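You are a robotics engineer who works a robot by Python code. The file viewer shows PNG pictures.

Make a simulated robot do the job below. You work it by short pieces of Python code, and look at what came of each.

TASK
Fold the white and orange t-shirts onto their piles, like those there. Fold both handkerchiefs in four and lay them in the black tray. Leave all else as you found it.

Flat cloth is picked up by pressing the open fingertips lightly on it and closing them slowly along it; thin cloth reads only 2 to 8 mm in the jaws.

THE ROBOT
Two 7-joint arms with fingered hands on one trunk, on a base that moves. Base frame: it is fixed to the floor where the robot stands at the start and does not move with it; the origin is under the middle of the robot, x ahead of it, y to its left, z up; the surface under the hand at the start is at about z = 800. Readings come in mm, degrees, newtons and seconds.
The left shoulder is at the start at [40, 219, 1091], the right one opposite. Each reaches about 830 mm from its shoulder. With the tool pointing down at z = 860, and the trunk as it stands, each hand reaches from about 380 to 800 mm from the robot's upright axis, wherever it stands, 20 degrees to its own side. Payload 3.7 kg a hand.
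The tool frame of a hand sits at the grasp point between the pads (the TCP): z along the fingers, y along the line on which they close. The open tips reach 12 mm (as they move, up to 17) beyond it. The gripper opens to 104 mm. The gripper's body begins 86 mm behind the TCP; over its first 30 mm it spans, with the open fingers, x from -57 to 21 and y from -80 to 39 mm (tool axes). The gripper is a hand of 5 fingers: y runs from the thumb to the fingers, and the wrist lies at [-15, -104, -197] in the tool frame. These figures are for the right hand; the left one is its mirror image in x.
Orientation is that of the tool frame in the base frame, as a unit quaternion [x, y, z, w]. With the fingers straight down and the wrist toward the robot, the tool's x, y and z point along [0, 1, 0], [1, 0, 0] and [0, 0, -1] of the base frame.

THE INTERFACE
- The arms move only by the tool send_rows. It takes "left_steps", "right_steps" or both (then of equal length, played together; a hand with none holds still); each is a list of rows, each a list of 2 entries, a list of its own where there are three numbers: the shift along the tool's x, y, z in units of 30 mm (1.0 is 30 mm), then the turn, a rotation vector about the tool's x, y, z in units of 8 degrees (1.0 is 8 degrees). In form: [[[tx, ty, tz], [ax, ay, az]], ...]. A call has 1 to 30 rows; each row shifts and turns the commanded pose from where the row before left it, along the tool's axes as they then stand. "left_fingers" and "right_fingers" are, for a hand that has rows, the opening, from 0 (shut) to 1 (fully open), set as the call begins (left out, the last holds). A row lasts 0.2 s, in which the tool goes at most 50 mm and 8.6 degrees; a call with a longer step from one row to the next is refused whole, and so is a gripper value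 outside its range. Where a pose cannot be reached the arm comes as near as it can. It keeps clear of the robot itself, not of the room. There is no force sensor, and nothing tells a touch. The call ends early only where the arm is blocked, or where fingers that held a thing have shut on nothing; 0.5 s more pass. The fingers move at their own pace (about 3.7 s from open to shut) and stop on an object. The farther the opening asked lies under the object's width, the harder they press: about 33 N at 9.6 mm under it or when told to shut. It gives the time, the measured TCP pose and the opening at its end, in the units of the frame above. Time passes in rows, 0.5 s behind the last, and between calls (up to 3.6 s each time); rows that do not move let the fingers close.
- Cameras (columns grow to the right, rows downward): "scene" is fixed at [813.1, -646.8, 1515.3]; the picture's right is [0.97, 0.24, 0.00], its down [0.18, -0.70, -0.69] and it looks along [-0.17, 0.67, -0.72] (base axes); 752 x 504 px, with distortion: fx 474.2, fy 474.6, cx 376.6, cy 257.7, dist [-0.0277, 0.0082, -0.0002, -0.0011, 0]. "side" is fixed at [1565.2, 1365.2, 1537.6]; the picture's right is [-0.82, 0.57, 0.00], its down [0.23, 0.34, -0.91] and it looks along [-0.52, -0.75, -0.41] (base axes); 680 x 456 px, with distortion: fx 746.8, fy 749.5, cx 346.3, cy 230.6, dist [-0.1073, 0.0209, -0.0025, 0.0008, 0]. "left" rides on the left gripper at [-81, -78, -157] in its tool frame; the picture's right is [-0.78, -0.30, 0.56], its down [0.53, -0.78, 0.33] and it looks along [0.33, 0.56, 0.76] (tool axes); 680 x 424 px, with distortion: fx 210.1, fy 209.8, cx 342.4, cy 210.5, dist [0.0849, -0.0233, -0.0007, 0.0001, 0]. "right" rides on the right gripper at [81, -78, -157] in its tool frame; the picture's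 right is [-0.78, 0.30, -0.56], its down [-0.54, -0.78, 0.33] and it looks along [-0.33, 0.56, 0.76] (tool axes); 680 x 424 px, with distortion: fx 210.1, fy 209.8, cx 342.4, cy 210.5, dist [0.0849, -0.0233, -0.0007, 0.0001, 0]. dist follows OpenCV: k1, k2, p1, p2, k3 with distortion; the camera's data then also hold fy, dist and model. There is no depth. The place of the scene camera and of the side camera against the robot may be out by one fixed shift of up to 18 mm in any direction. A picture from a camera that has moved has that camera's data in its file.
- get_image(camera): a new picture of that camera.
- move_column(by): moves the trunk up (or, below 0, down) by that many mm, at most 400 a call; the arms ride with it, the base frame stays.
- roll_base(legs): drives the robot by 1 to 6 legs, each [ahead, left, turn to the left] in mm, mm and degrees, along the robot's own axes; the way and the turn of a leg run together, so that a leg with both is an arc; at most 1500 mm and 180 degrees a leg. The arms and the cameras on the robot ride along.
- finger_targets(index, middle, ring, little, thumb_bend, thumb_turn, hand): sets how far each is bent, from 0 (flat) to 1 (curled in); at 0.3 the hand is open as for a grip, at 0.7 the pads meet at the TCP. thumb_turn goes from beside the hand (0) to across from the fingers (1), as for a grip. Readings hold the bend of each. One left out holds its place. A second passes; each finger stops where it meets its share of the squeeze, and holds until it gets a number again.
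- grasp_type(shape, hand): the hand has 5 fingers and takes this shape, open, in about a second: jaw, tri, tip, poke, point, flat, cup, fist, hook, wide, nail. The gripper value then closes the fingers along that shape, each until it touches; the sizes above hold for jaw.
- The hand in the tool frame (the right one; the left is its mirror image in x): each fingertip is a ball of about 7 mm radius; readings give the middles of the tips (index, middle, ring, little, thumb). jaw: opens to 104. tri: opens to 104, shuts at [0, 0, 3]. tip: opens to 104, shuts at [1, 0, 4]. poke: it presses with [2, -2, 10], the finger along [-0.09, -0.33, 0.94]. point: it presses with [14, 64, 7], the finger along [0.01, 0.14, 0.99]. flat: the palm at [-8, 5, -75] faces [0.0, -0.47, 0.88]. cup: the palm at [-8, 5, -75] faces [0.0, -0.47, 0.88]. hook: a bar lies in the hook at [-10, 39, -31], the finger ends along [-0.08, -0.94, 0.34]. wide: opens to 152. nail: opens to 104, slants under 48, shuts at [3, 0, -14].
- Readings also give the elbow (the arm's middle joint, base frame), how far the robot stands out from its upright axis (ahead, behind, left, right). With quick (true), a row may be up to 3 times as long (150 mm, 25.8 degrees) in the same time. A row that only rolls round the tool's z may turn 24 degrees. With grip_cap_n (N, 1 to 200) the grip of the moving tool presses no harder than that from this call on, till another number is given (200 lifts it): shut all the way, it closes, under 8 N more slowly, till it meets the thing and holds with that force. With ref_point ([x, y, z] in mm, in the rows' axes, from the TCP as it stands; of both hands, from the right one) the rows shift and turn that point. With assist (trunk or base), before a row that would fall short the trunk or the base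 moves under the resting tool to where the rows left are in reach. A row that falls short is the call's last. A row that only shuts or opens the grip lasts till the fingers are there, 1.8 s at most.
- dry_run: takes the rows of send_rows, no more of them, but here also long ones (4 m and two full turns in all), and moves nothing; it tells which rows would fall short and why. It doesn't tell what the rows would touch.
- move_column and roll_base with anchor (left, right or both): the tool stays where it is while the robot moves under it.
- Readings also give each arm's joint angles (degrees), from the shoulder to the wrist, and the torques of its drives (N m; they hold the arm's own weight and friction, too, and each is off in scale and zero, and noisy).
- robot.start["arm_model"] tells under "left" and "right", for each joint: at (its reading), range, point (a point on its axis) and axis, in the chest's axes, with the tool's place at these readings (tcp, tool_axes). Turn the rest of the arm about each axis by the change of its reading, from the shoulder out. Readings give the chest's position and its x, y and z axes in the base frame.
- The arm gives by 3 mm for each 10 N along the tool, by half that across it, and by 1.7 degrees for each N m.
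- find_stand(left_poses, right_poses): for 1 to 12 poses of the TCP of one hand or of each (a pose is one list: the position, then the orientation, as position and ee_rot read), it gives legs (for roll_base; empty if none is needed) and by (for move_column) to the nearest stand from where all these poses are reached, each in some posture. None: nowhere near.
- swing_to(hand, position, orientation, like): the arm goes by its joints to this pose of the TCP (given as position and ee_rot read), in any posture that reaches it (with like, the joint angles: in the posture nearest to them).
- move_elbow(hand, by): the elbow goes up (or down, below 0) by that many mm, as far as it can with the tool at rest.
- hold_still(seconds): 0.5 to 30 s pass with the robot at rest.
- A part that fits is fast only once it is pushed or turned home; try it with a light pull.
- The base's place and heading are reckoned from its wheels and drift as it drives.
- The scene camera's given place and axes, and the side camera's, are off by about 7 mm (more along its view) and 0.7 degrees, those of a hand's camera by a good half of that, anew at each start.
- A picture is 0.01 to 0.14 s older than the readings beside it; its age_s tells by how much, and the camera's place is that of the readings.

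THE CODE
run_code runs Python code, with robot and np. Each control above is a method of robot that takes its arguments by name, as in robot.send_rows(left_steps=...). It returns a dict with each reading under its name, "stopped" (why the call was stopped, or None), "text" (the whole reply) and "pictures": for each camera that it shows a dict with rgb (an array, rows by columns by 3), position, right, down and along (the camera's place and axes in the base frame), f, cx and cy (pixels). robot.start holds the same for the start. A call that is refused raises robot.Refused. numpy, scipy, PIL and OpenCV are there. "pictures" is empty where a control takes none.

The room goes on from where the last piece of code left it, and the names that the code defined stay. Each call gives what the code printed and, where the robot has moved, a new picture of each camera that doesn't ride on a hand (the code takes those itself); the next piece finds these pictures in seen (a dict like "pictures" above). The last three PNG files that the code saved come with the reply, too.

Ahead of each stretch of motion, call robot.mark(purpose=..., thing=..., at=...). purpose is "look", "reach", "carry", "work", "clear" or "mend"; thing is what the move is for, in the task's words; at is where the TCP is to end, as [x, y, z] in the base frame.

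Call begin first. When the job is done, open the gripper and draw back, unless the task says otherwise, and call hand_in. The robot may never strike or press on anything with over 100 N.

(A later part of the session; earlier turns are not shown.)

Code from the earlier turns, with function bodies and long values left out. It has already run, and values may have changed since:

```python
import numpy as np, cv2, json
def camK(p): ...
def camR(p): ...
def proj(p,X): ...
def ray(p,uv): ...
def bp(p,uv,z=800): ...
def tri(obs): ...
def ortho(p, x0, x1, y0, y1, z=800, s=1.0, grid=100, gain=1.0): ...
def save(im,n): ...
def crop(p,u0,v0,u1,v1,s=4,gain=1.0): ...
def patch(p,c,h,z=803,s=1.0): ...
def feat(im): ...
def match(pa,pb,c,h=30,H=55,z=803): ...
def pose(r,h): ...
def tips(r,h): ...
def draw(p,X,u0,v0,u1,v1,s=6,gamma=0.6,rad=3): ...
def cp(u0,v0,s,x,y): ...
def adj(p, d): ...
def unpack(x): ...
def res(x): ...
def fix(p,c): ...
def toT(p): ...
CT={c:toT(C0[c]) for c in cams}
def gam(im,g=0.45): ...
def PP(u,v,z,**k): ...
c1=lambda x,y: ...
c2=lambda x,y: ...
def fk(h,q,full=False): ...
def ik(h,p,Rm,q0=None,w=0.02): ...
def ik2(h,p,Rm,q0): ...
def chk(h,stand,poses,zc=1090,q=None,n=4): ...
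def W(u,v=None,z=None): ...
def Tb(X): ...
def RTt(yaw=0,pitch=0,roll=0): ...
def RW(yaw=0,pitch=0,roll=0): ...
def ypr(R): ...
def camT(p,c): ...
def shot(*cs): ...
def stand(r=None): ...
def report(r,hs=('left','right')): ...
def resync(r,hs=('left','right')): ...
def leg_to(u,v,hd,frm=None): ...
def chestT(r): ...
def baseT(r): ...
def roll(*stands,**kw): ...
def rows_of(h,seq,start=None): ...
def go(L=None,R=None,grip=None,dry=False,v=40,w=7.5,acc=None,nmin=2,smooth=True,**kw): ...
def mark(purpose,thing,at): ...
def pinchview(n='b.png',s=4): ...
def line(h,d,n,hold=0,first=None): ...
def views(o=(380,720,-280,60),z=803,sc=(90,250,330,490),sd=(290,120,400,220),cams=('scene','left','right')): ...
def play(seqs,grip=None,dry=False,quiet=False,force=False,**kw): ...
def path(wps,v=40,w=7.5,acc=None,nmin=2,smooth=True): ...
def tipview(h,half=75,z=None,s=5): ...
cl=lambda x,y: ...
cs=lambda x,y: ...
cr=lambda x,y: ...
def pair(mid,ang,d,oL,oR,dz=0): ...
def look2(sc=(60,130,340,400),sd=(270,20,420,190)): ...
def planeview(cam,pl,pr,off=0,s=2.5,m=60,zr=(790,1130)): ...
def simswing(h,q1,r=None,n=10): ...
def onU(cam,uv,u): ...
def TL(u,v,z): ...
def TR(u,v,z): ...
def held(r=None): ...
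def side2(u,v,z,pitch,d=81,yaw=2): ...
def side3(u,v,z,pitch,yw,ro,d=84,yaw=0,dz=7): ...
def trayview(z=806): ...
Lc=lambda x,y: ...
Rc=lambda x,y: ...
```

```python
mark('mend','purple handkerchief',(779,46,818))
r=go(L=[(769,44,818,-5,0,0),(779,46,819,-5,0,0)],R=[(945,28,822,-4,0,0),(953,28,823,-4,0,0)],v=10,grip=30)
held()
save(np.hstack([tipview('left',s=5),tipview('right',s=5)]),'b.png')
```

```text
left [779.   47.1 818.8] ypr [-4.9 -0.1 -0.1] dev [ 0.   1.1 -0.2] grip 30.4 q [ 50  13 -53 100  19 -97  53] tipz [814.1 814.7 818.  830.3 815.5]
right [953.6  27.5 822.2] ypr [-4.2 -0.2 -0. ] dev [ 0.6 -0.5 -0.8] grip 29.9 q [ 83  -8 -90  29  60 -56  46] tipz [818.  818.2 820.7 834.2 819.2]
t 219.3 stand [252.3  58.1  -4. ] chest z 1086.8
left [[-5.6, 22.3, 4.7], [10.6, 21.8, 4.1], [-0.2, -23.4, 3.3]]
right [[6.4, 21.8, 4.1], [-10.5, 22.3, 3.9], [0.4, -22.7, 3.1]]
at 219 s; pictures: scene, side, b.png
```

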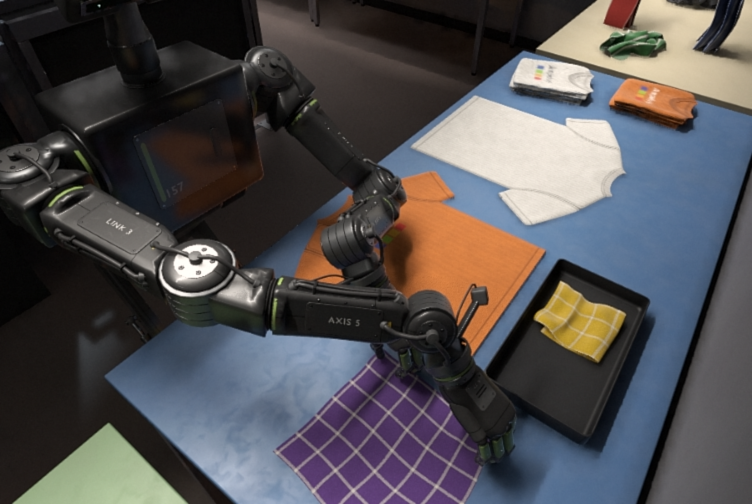

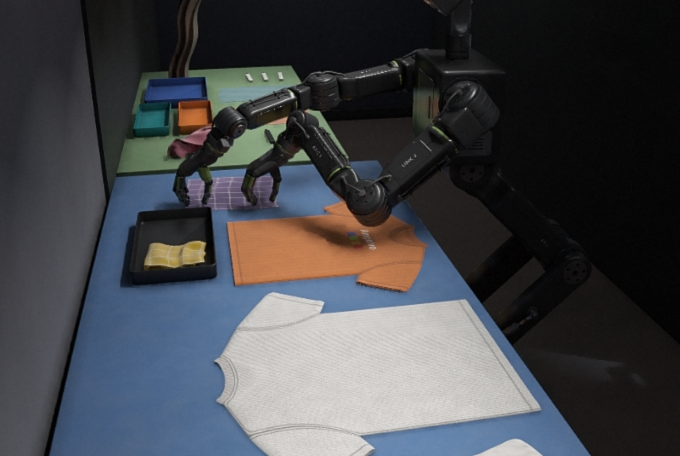

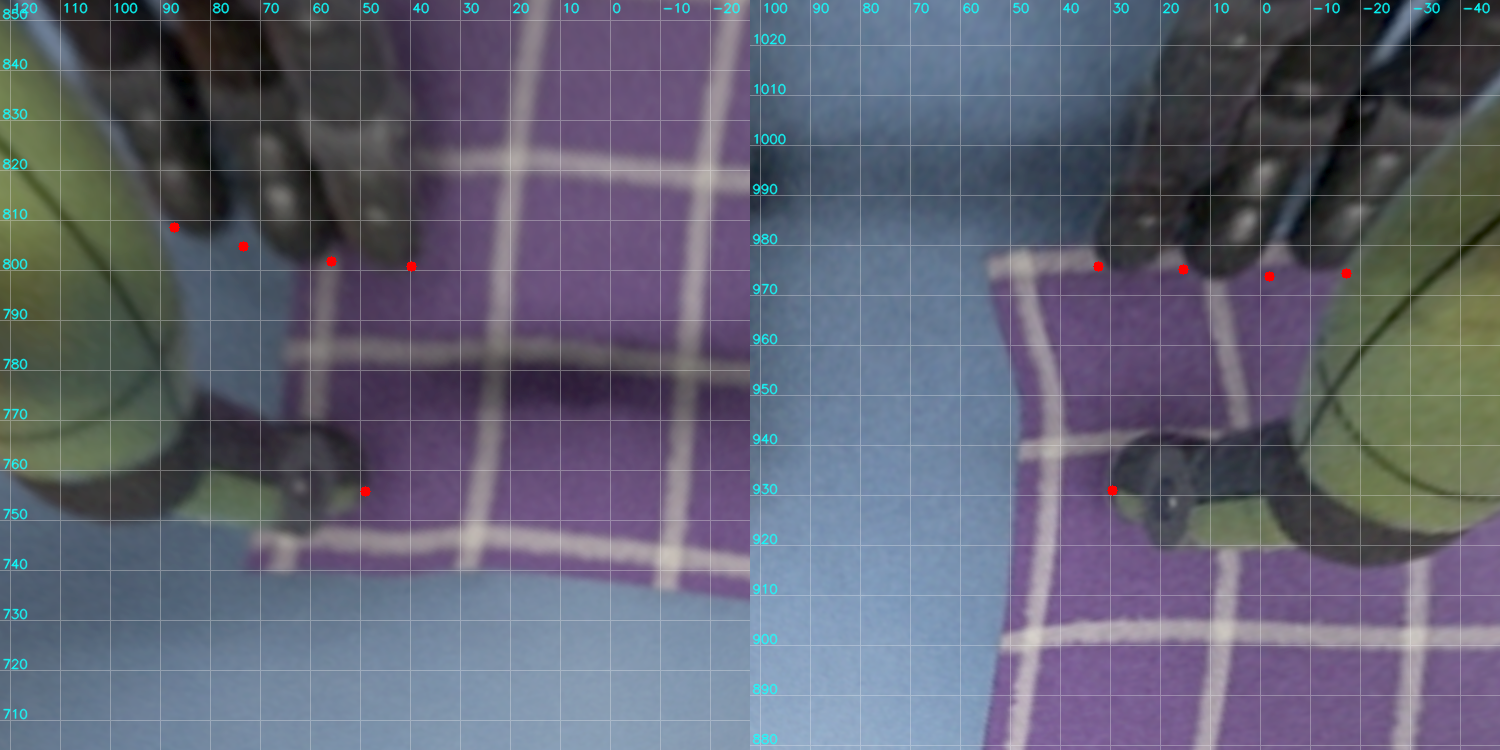

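```python
mark('mend','purple handkerchief',(776,46,805))
r=go(L=[(776,45.5,815,-5,-0.8,0),(776,45.5,805.5,-5,-0.8,0)],R=[(945,31,819,-4,-0.8,0),(945,31,809.5,-4,-0.8,0)],v=12)
held()
```

```text
left [776.3  45.8 809.5] ypr [-4.9 -0.3 -0.2] dev [0.3 0.3 4. ] grip 31.0 q [ 50  13 -54  99  19 -95  54] tipz [804.7 805.3 808.6 820.8 806.3]
right [946.   30.7 814.1] ypr [-4.2 -0.4  0.1] dev [ 1.  -0.3  4.6] grip 30.7 q [ 82  -6 -91  32  59 -57  49] tipz [809.4 810.4 812.4 825.9 811.1]
t 220.6 stand [252.4  58.   -4. ] chest z 1087.1
left [[-5.6, 22.3, 4.7], [10.6, 21.8, 4.1], [-0.2, -23.4, 3.3]]
right [[6.2, 20.9, 4.6], [-11.4, 21.2, 3.6], [0.4, -22.7, 3.1]]
at 221 s; pictures: scene, side
```

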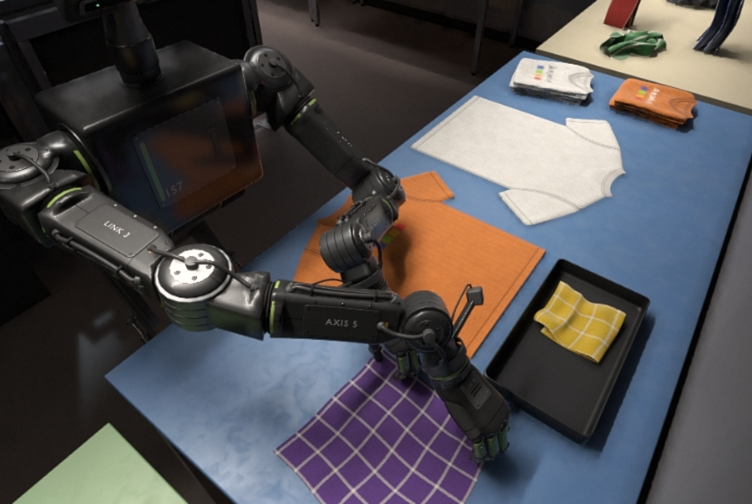

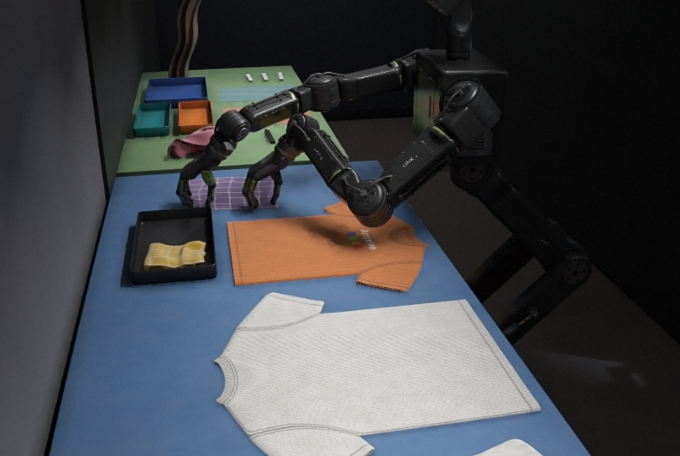

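```python
r=play({'left':line('left',(8,-0.7,0),6,hold=2),'right':line('right',(-9,0.7,0),6,hold=2)},grip=0)
held(); shot('scene','side','left','right'); pinchview()
save(np.hstack([ortho(CT[c],680,1020,-240,120,z=802,s=1.55,grid=50) for c in ('scene','left','right')]),'c.png')
```

```text
left [784.7  44.8 810.2] ypr [-5.  -0.5 -0.4] dev [0.7 0.  4.7] grip 0.0 q [ 50  12 -53  97  19 -94  53] tipz [806.4 806.2 808.9 822.2 807. ]
right [936.   31.5 813.7] ypr [-4.2 -0.7  0.2] dev [-0.  -0.2  4.2] grip 0.0 q [ 83  -4 -91  38  58 -58  52] tipz [809.3 811.3 813.5 825.4 812.2]
t 222.7 stand [252.3  58.1  -4. ] chest z 1087.0
left [[-5.8, 6.4, 3.8], [9.6, 2.4, 3.9], [-1.4, -6.6, 3.3]]
right [[7.8, 2.8, 4.4], [-11.4, 1.2, 2.4], [-2.1, 1.4, 1.5]]
at 223 s; pictures: scene, side, b.png, c.png
```

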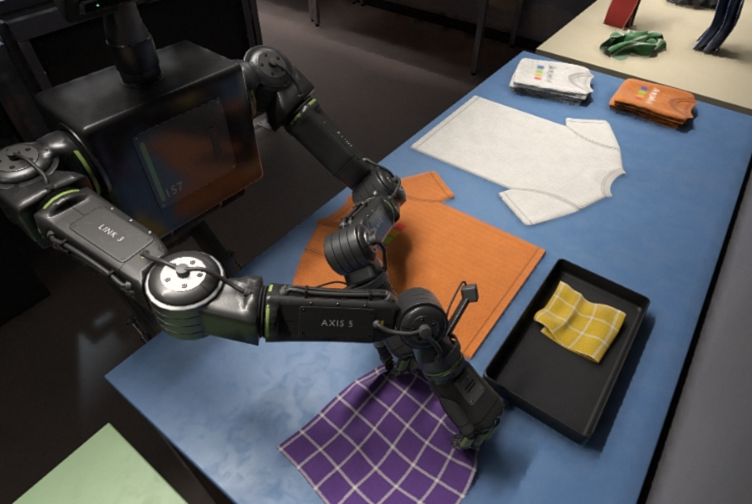

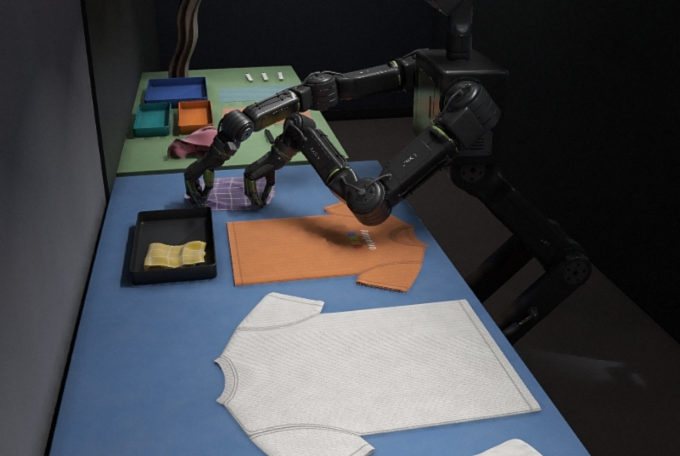

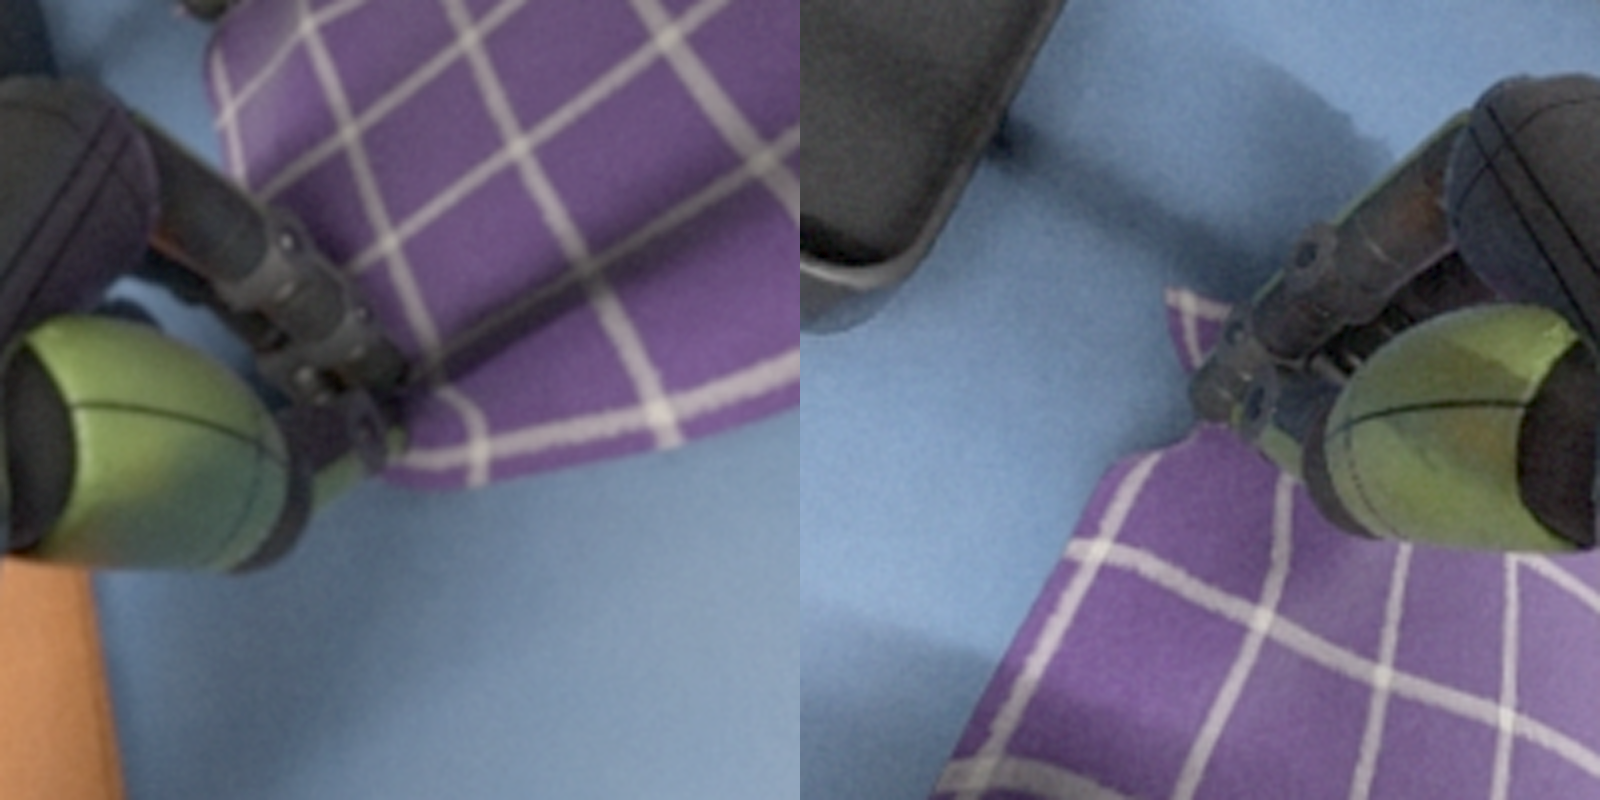

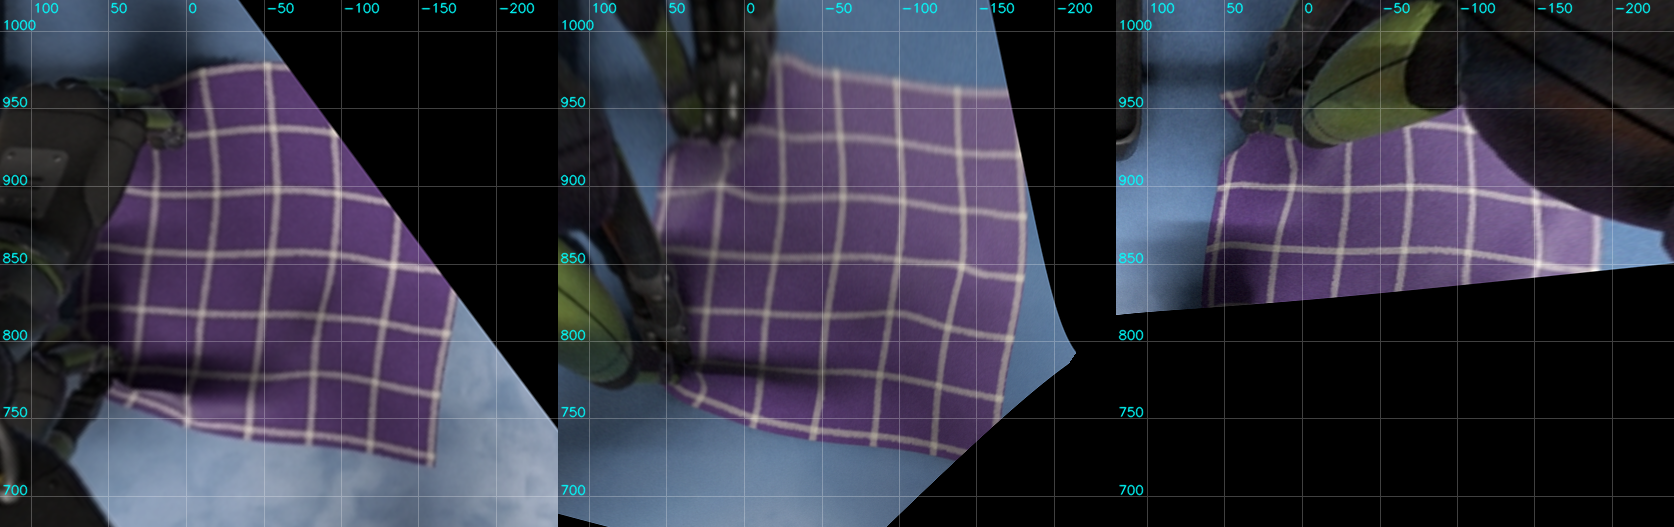

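```python
mark('work','purple handkerchief',(784,38,838))
r=go(L=[(784,38,838,-7,-0.8,0)],R=[(936,25,842,-2,-0.8,0)],v=14)
held(); shot('scene','side','left','right'); pinchview()
save(gam(crop(CT['side'],165,160,295,225,s=10),0.7),'a.png')
```

```text
left [783.4  38.7 837.8] ypr [-6.7 -0.9 -0.1] dev [-0.6  0.7 -0.2] grip 0.0 q [ 56  13 -56  98  25 -97  54] tipz [832.9 833.8 836.6 850.  835.5]
right [936.2  24.6 841.8] ypr [-2.2 -1.  -0.1] dev [ 0.2 -0.4 -0.2] grip 0.0 q [ 86  -1 -92  42  62 -60  50] tipz [836.4 837.2 841.9 853.6 841.5]
t 224.9 stand [252.3  58.1  -4. ] chest z 1085.9
left [[-6.4, 5.9, 4.8], [9.6, 2.4, 3.9], [-0.9, -5.1, 2.4]]
right [[7.9, 4.2, 5.3], [-10.4, 2.2, 4.6], [-1.5, 0.6, 0.3]]
at 225 s; pictures: scene, side, b.png, a.png
```

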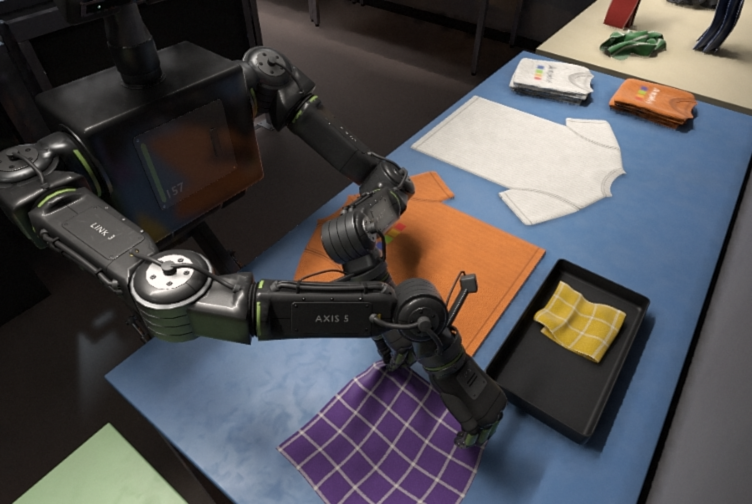

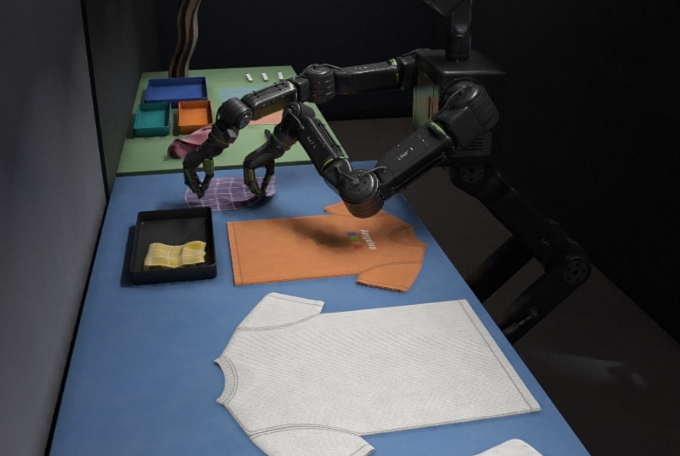

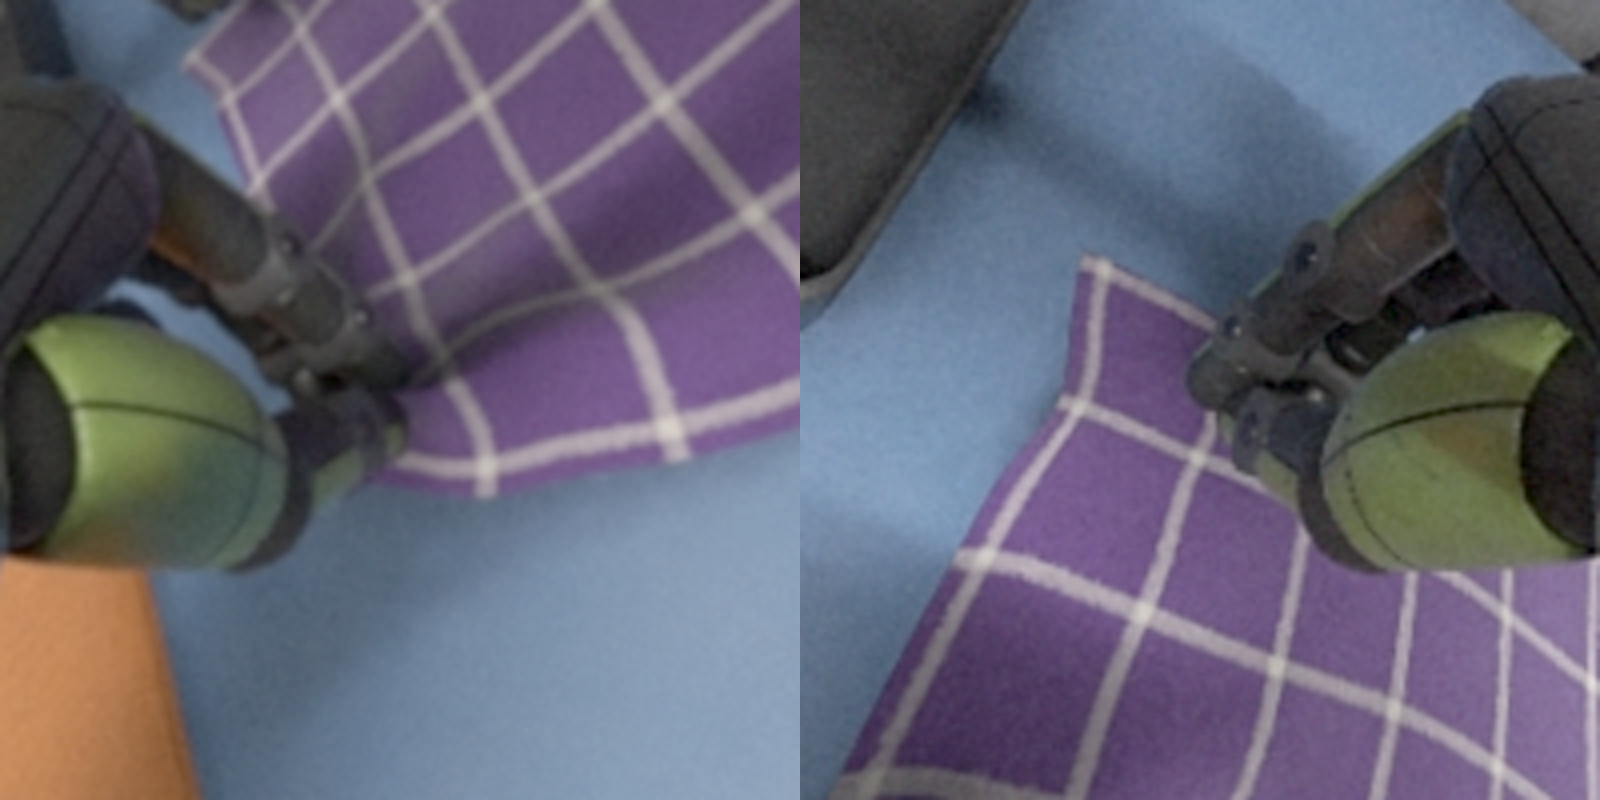

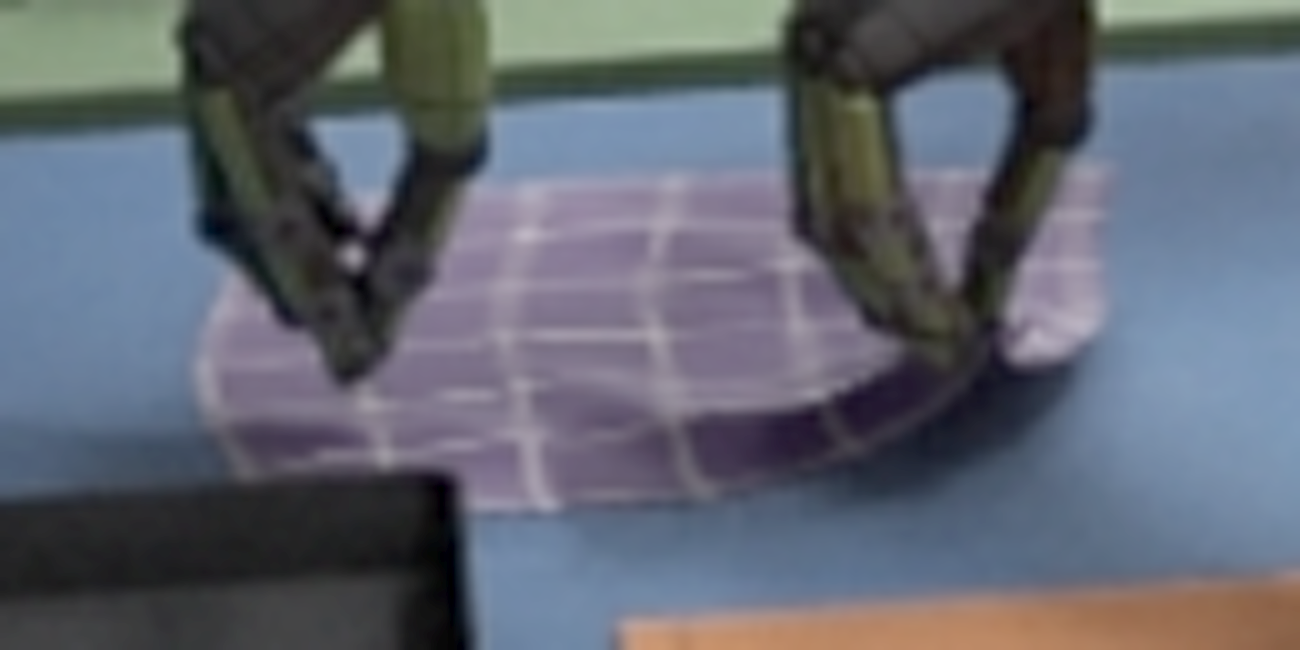

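```python
mark('mend','purple handkerchief',(942,32,822))
r=go(L=[(786,41,828,-12,-0.8,-5)],R=[(942,32,828,-4,0.6,0)],grip={'right':37},nmin=7)
held()
save(np.hstack([tipview('right',s=5)]),'b.png')
go(L=[(786,41,828,-12,-0.8,-5)],R=[(922,32,812,-4,0.6,0)],dry=True);
```

```text
left [786.2  41.8 827.2] ypr [-12.   -0.9  -5.2] dev [ 0.2  0.8 -0.8] grip 0.0 q [ 53  17 -53  99  29 -89  50] tipz [822.9 822.4 823.6 835.6 825. ]
right [942.2  31.7 827.6] ypr [-3.8  0.7 -0. ] dev [ 0.2 -0.3 -0.4] grip 38.9 q [ 85  -3 -93  40  59 -58  53] tipz [823.6 824.7 827.6 839.7 824.9]
t 226.9 stand [252.4  58.   -4. ] chest z 1085.9
left [[-6.4, 5.9, 4.8], [9.6, 2.4, 3.9], [-0.9, -5.1, 2.4]]
right [[6.2, 25.5, 4.3], [-11.3, 24.5, 3.2], [-0.2, -26.6, 2.4]]
2 rows: every row is in reach
at 227 s; pictures: scene, side, b.png
```

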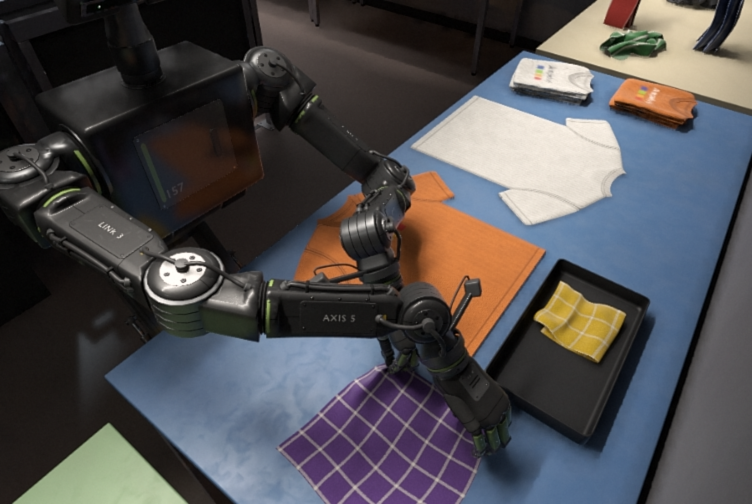

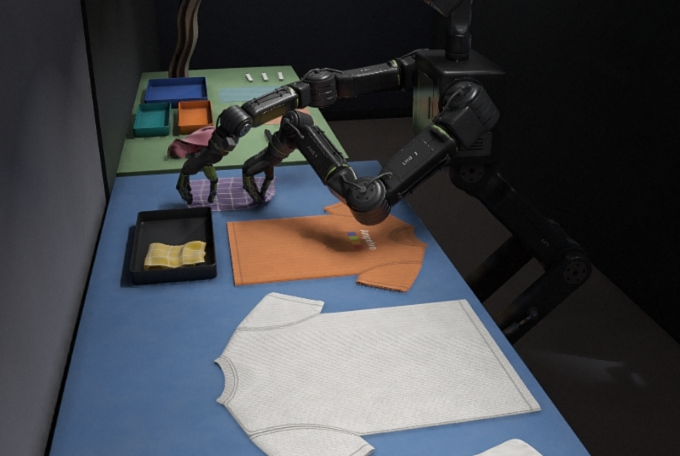

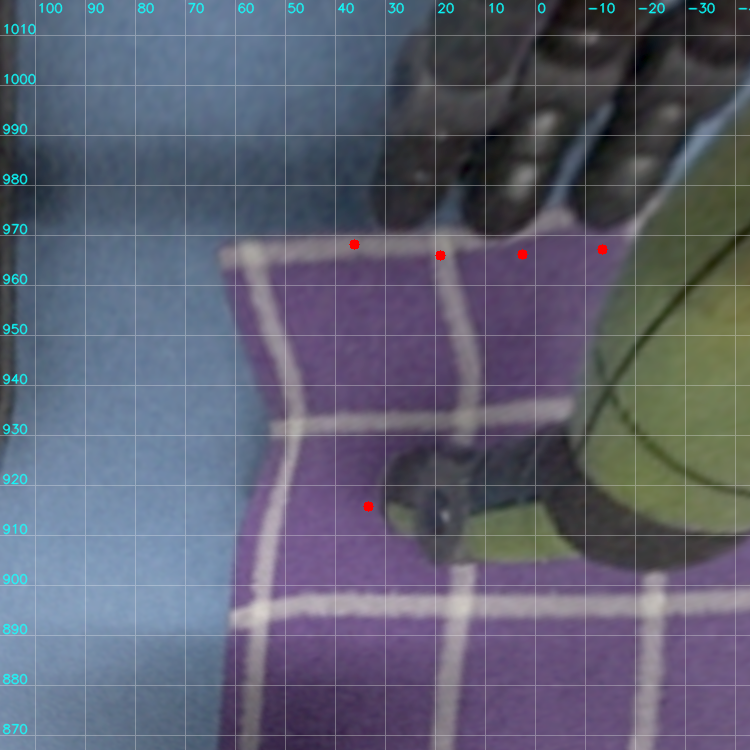

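```python
mark('mend','purple handkerchief',(918,42,809))
r=go(R=[(934,41,820,-4,0.7,0),(934,41,809,-4,0.7,0)],v=12)
held()
r=play({'right':line('right',(-16,1,0),7,hold=2)},grip=0)
held(); shot('scene','side','left','right'); pinchview()
```

```text
right [934.6  41.1 813.9] ypr [-3.8  0.8  0. ] dev [0.6 0.1 4.9] grip 34.5 q [ 83  -4 -93  41  57 -58  56] tipz [810.8 811.2 814.3 826.2 811.5]
t 228.4 stand [252.3  58.1  -4. ] chest z 1086.0
left [[-6.4, 5.9, 4.8], [9.6, 2.4, 3.9], [-0.9, -5.1, 2.4]]
right [[6.6, 23.5, 3.4], [-10.7, 24.3, 3.0], [-0.2, -21.4, 2.1]]
right [919.   42.6 813.8] ypr [-3.6  1.1  0.1] dev [1.  0.6 4.8] grip 2.9 q [ 83   0 -94  50  55 -60  61] tipz [810.6 809.9 814.9 826.  816.7]
t 230.6 stand [252.3  58.1  -4. ] chest z 1086.0
left [[-6.4, 5.9, 4.8], [9.6, 2.4, 3.9], [-0.9, -5.1, 2.4]]
right [[8.5, 6.1, 3.3], [-10.2, 11.5, 4.1], [-0.7, 5.2, -2.8]]
at 231 s; pictures: scene, side, b.png
```

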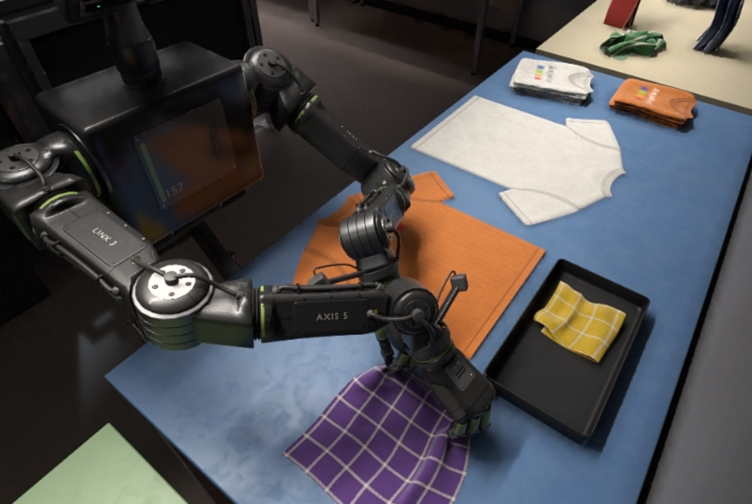

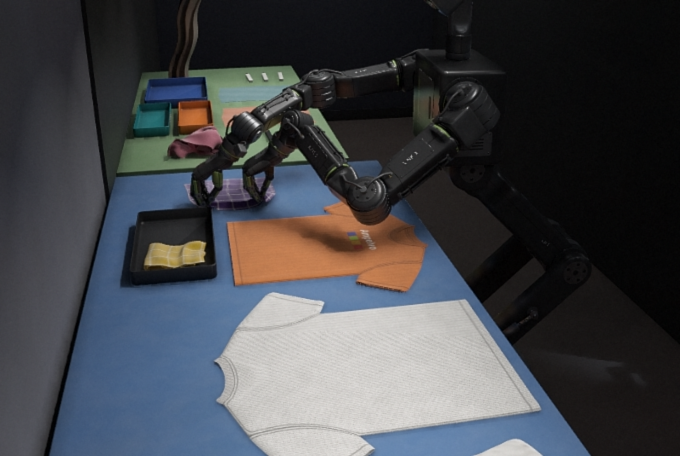

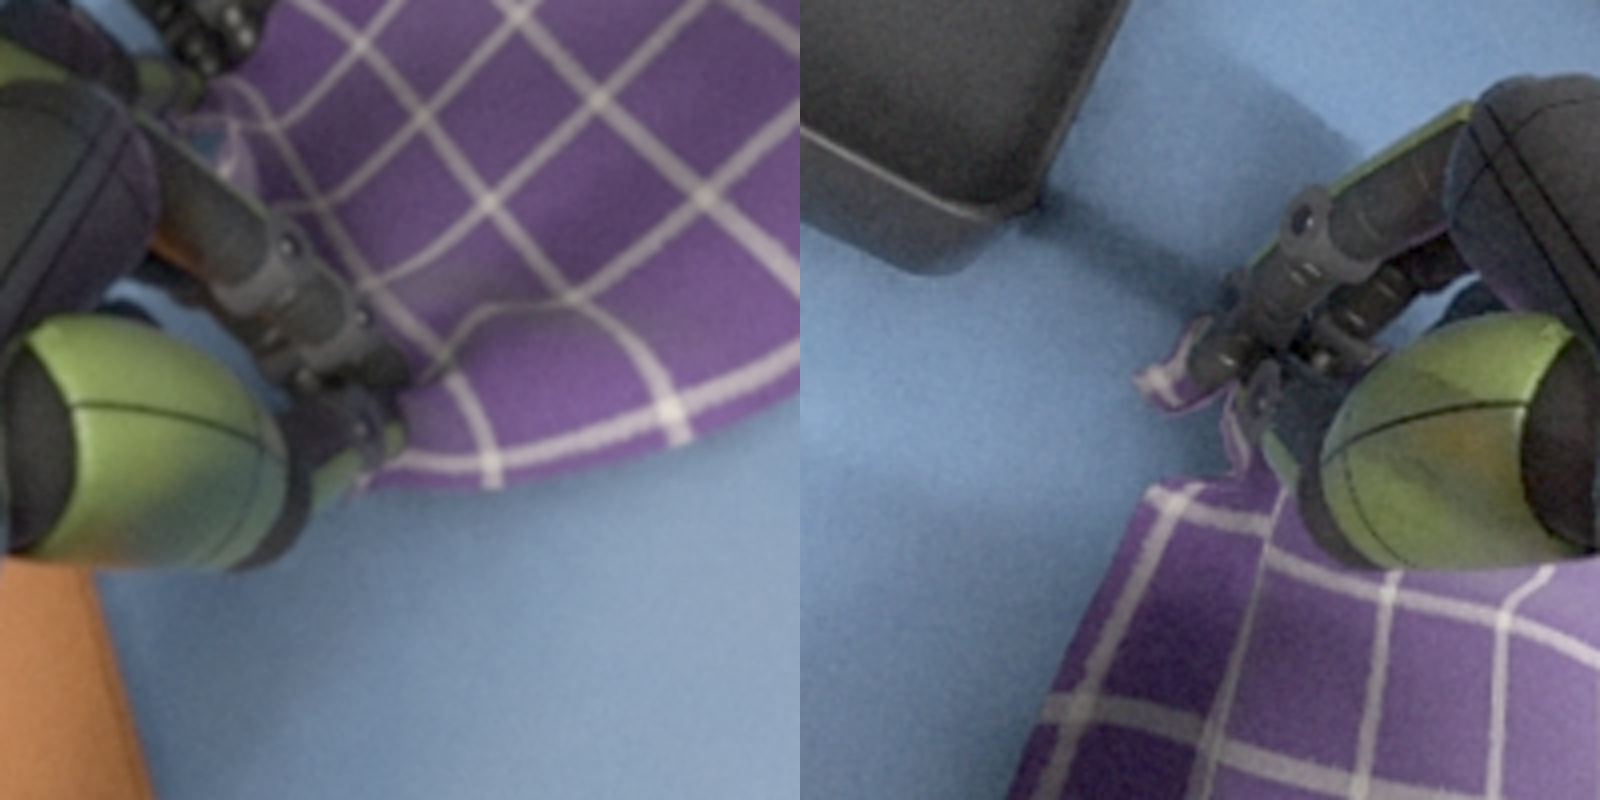

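```python
mark('work','purple handkerchief',(782,20,862))
r=go(L=[(783,22,862,-12,-0.8,-5)],R=[(920,36,835,-4,0.7,0),(924,18,866,-3,0.7,0)],v=14)
held(); shot('scene','side','left','right'); pinchview()
save(gam(crop(CT['side'],165,150,295,225,s=10),0.7),'a.png')
save(np.hstack([ortho(CT[c],680,1020,-240,120,z=802,s=1.55,grid=50) for c in ('scene','left','right')]),'c.png')
```

```text
left [782.7  22.4 861.4] ypr [-11.9  -0.9  -5.1] dev [-0.3  0.4 -0.6] grip 0.0 q [ 56  13 -52  98  30 -93  51] tipz [857.1 856.6 857.8 869.9 859.2]
right [924.5  18.4 865.1] ypr [-3.3  0.7 -0. ] dev [ 0.5  0.4 -0.9] grip 0.6 q [ 88   4 -92  53  59 -64  57] tipz [861.2 861.  865.  876.8 869.3]
t 233.0 stand [252.3  58.1  -4. ] chest z 1088.5
left [[-6.4, 5.9, 4.8], [9.6, 2.4, 3.9], [-0.9, -5.1, 2.4]]
right [[7.0, 7.3, 4.0], [-12.5, 10.0, 4.2], [-1.6, 6.4, -4.1]]
at 233 s; pictures: scene, side, b.png, a.png, c.png
```

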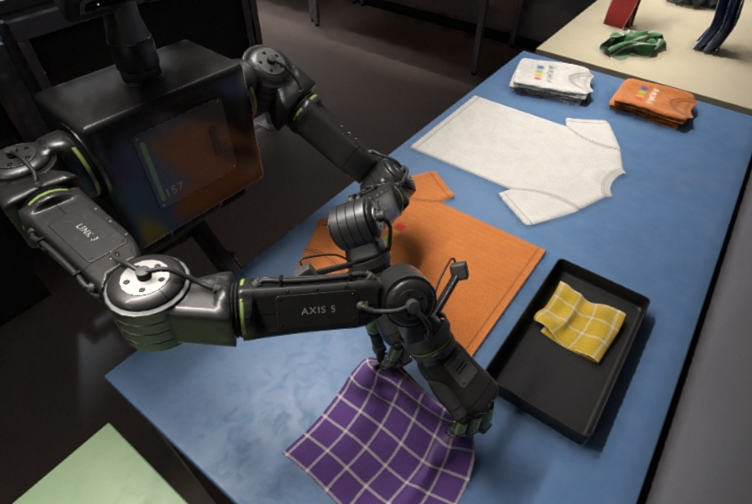

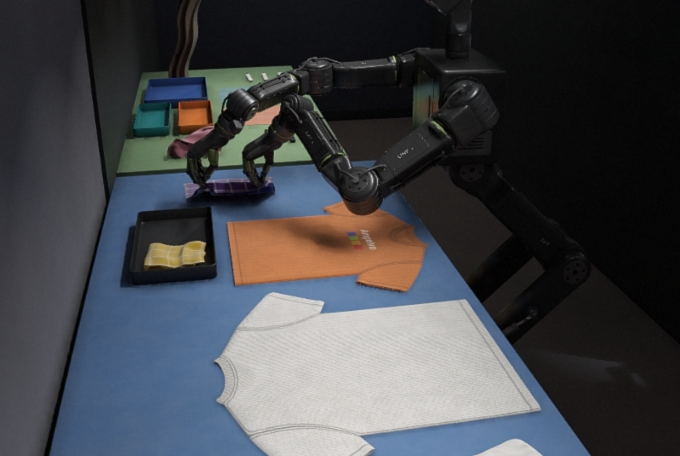

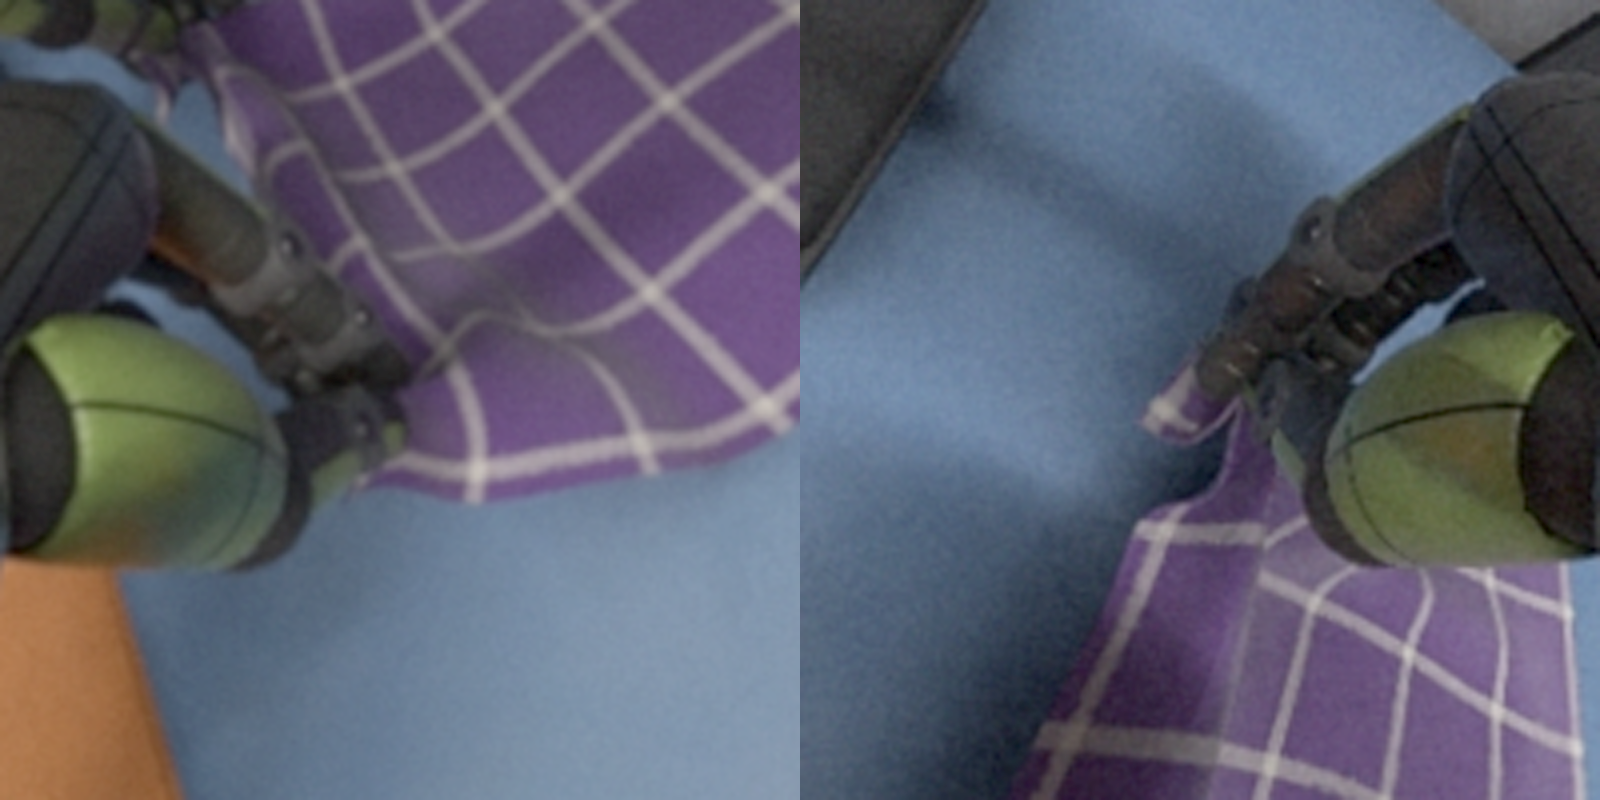

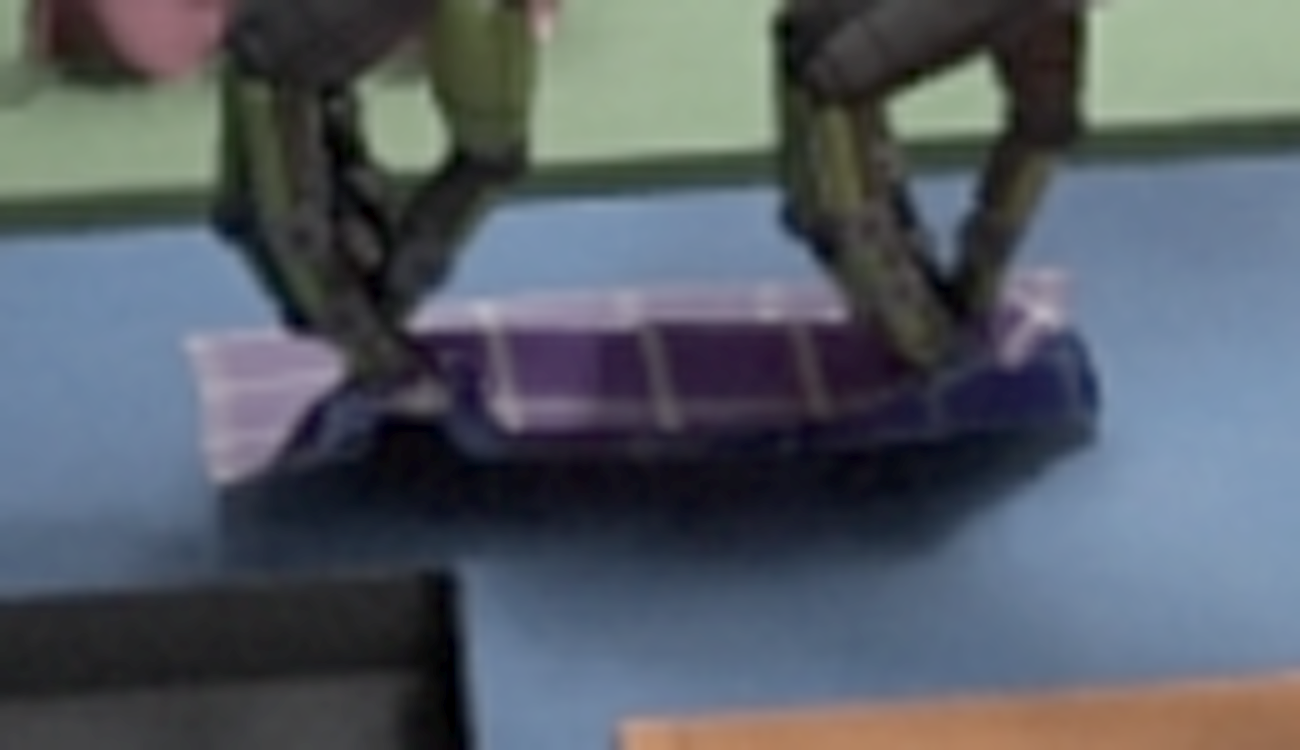

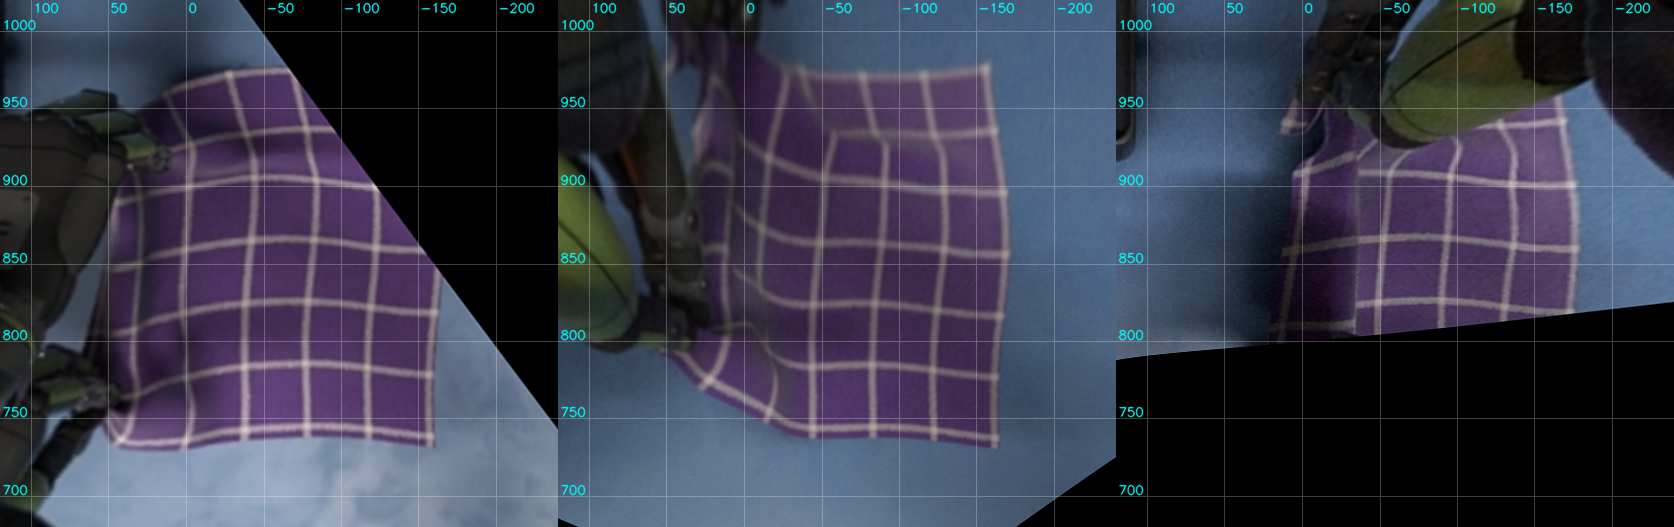

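```python
mark('carry','purple handkerchief',(783,8,1072))
r=go(L=[(782,0,945,-10,0,-3),(781,0,1020,-8,0,0),(781,8,1072,-6,0,0)],R=[(924,-6,949,-3,0,0),(924,-8,1024,-3,0,0),(925,-2,1076,-3,0,0)],v=35)
held()
look2(sc=(280,180,560,480),sd=(150,40,330,220))
```

```text
left [ 781.     9.1 1071.3] ypr [-6.  -0.2 -0.1] dev [-0.   1.1 -0.7] grip 0.0 q [103  12 -72  85  66 -98  66] tipz [1066.5 1067.4 1070.1 1083.5 1068.9]
right [ 925.6   -0.9 1075.5] ypr [-2.9 -0.1  0.1] dev [ 0.6  1.1 -0.5] grip 0.6 q [107  -1 -82  37  72 -78  37] tipz [1071.5 1071.3 1075.4 1087.  1079.6]
t 235.9 stand [252.3  58.1  -4. ] chest z 1085.5
left [[-6.4, 5.9, 4.8], [9.6, 2.4, 3.9], [-0.9, -5.1, 2.4]]
right [[7.0, 7.3, 4.0], [-12.5, 10.0, 4.2], [-1.6, 6.4, -4.1]]
at 236 s; pictures: scene, side, a.png, b.png
```

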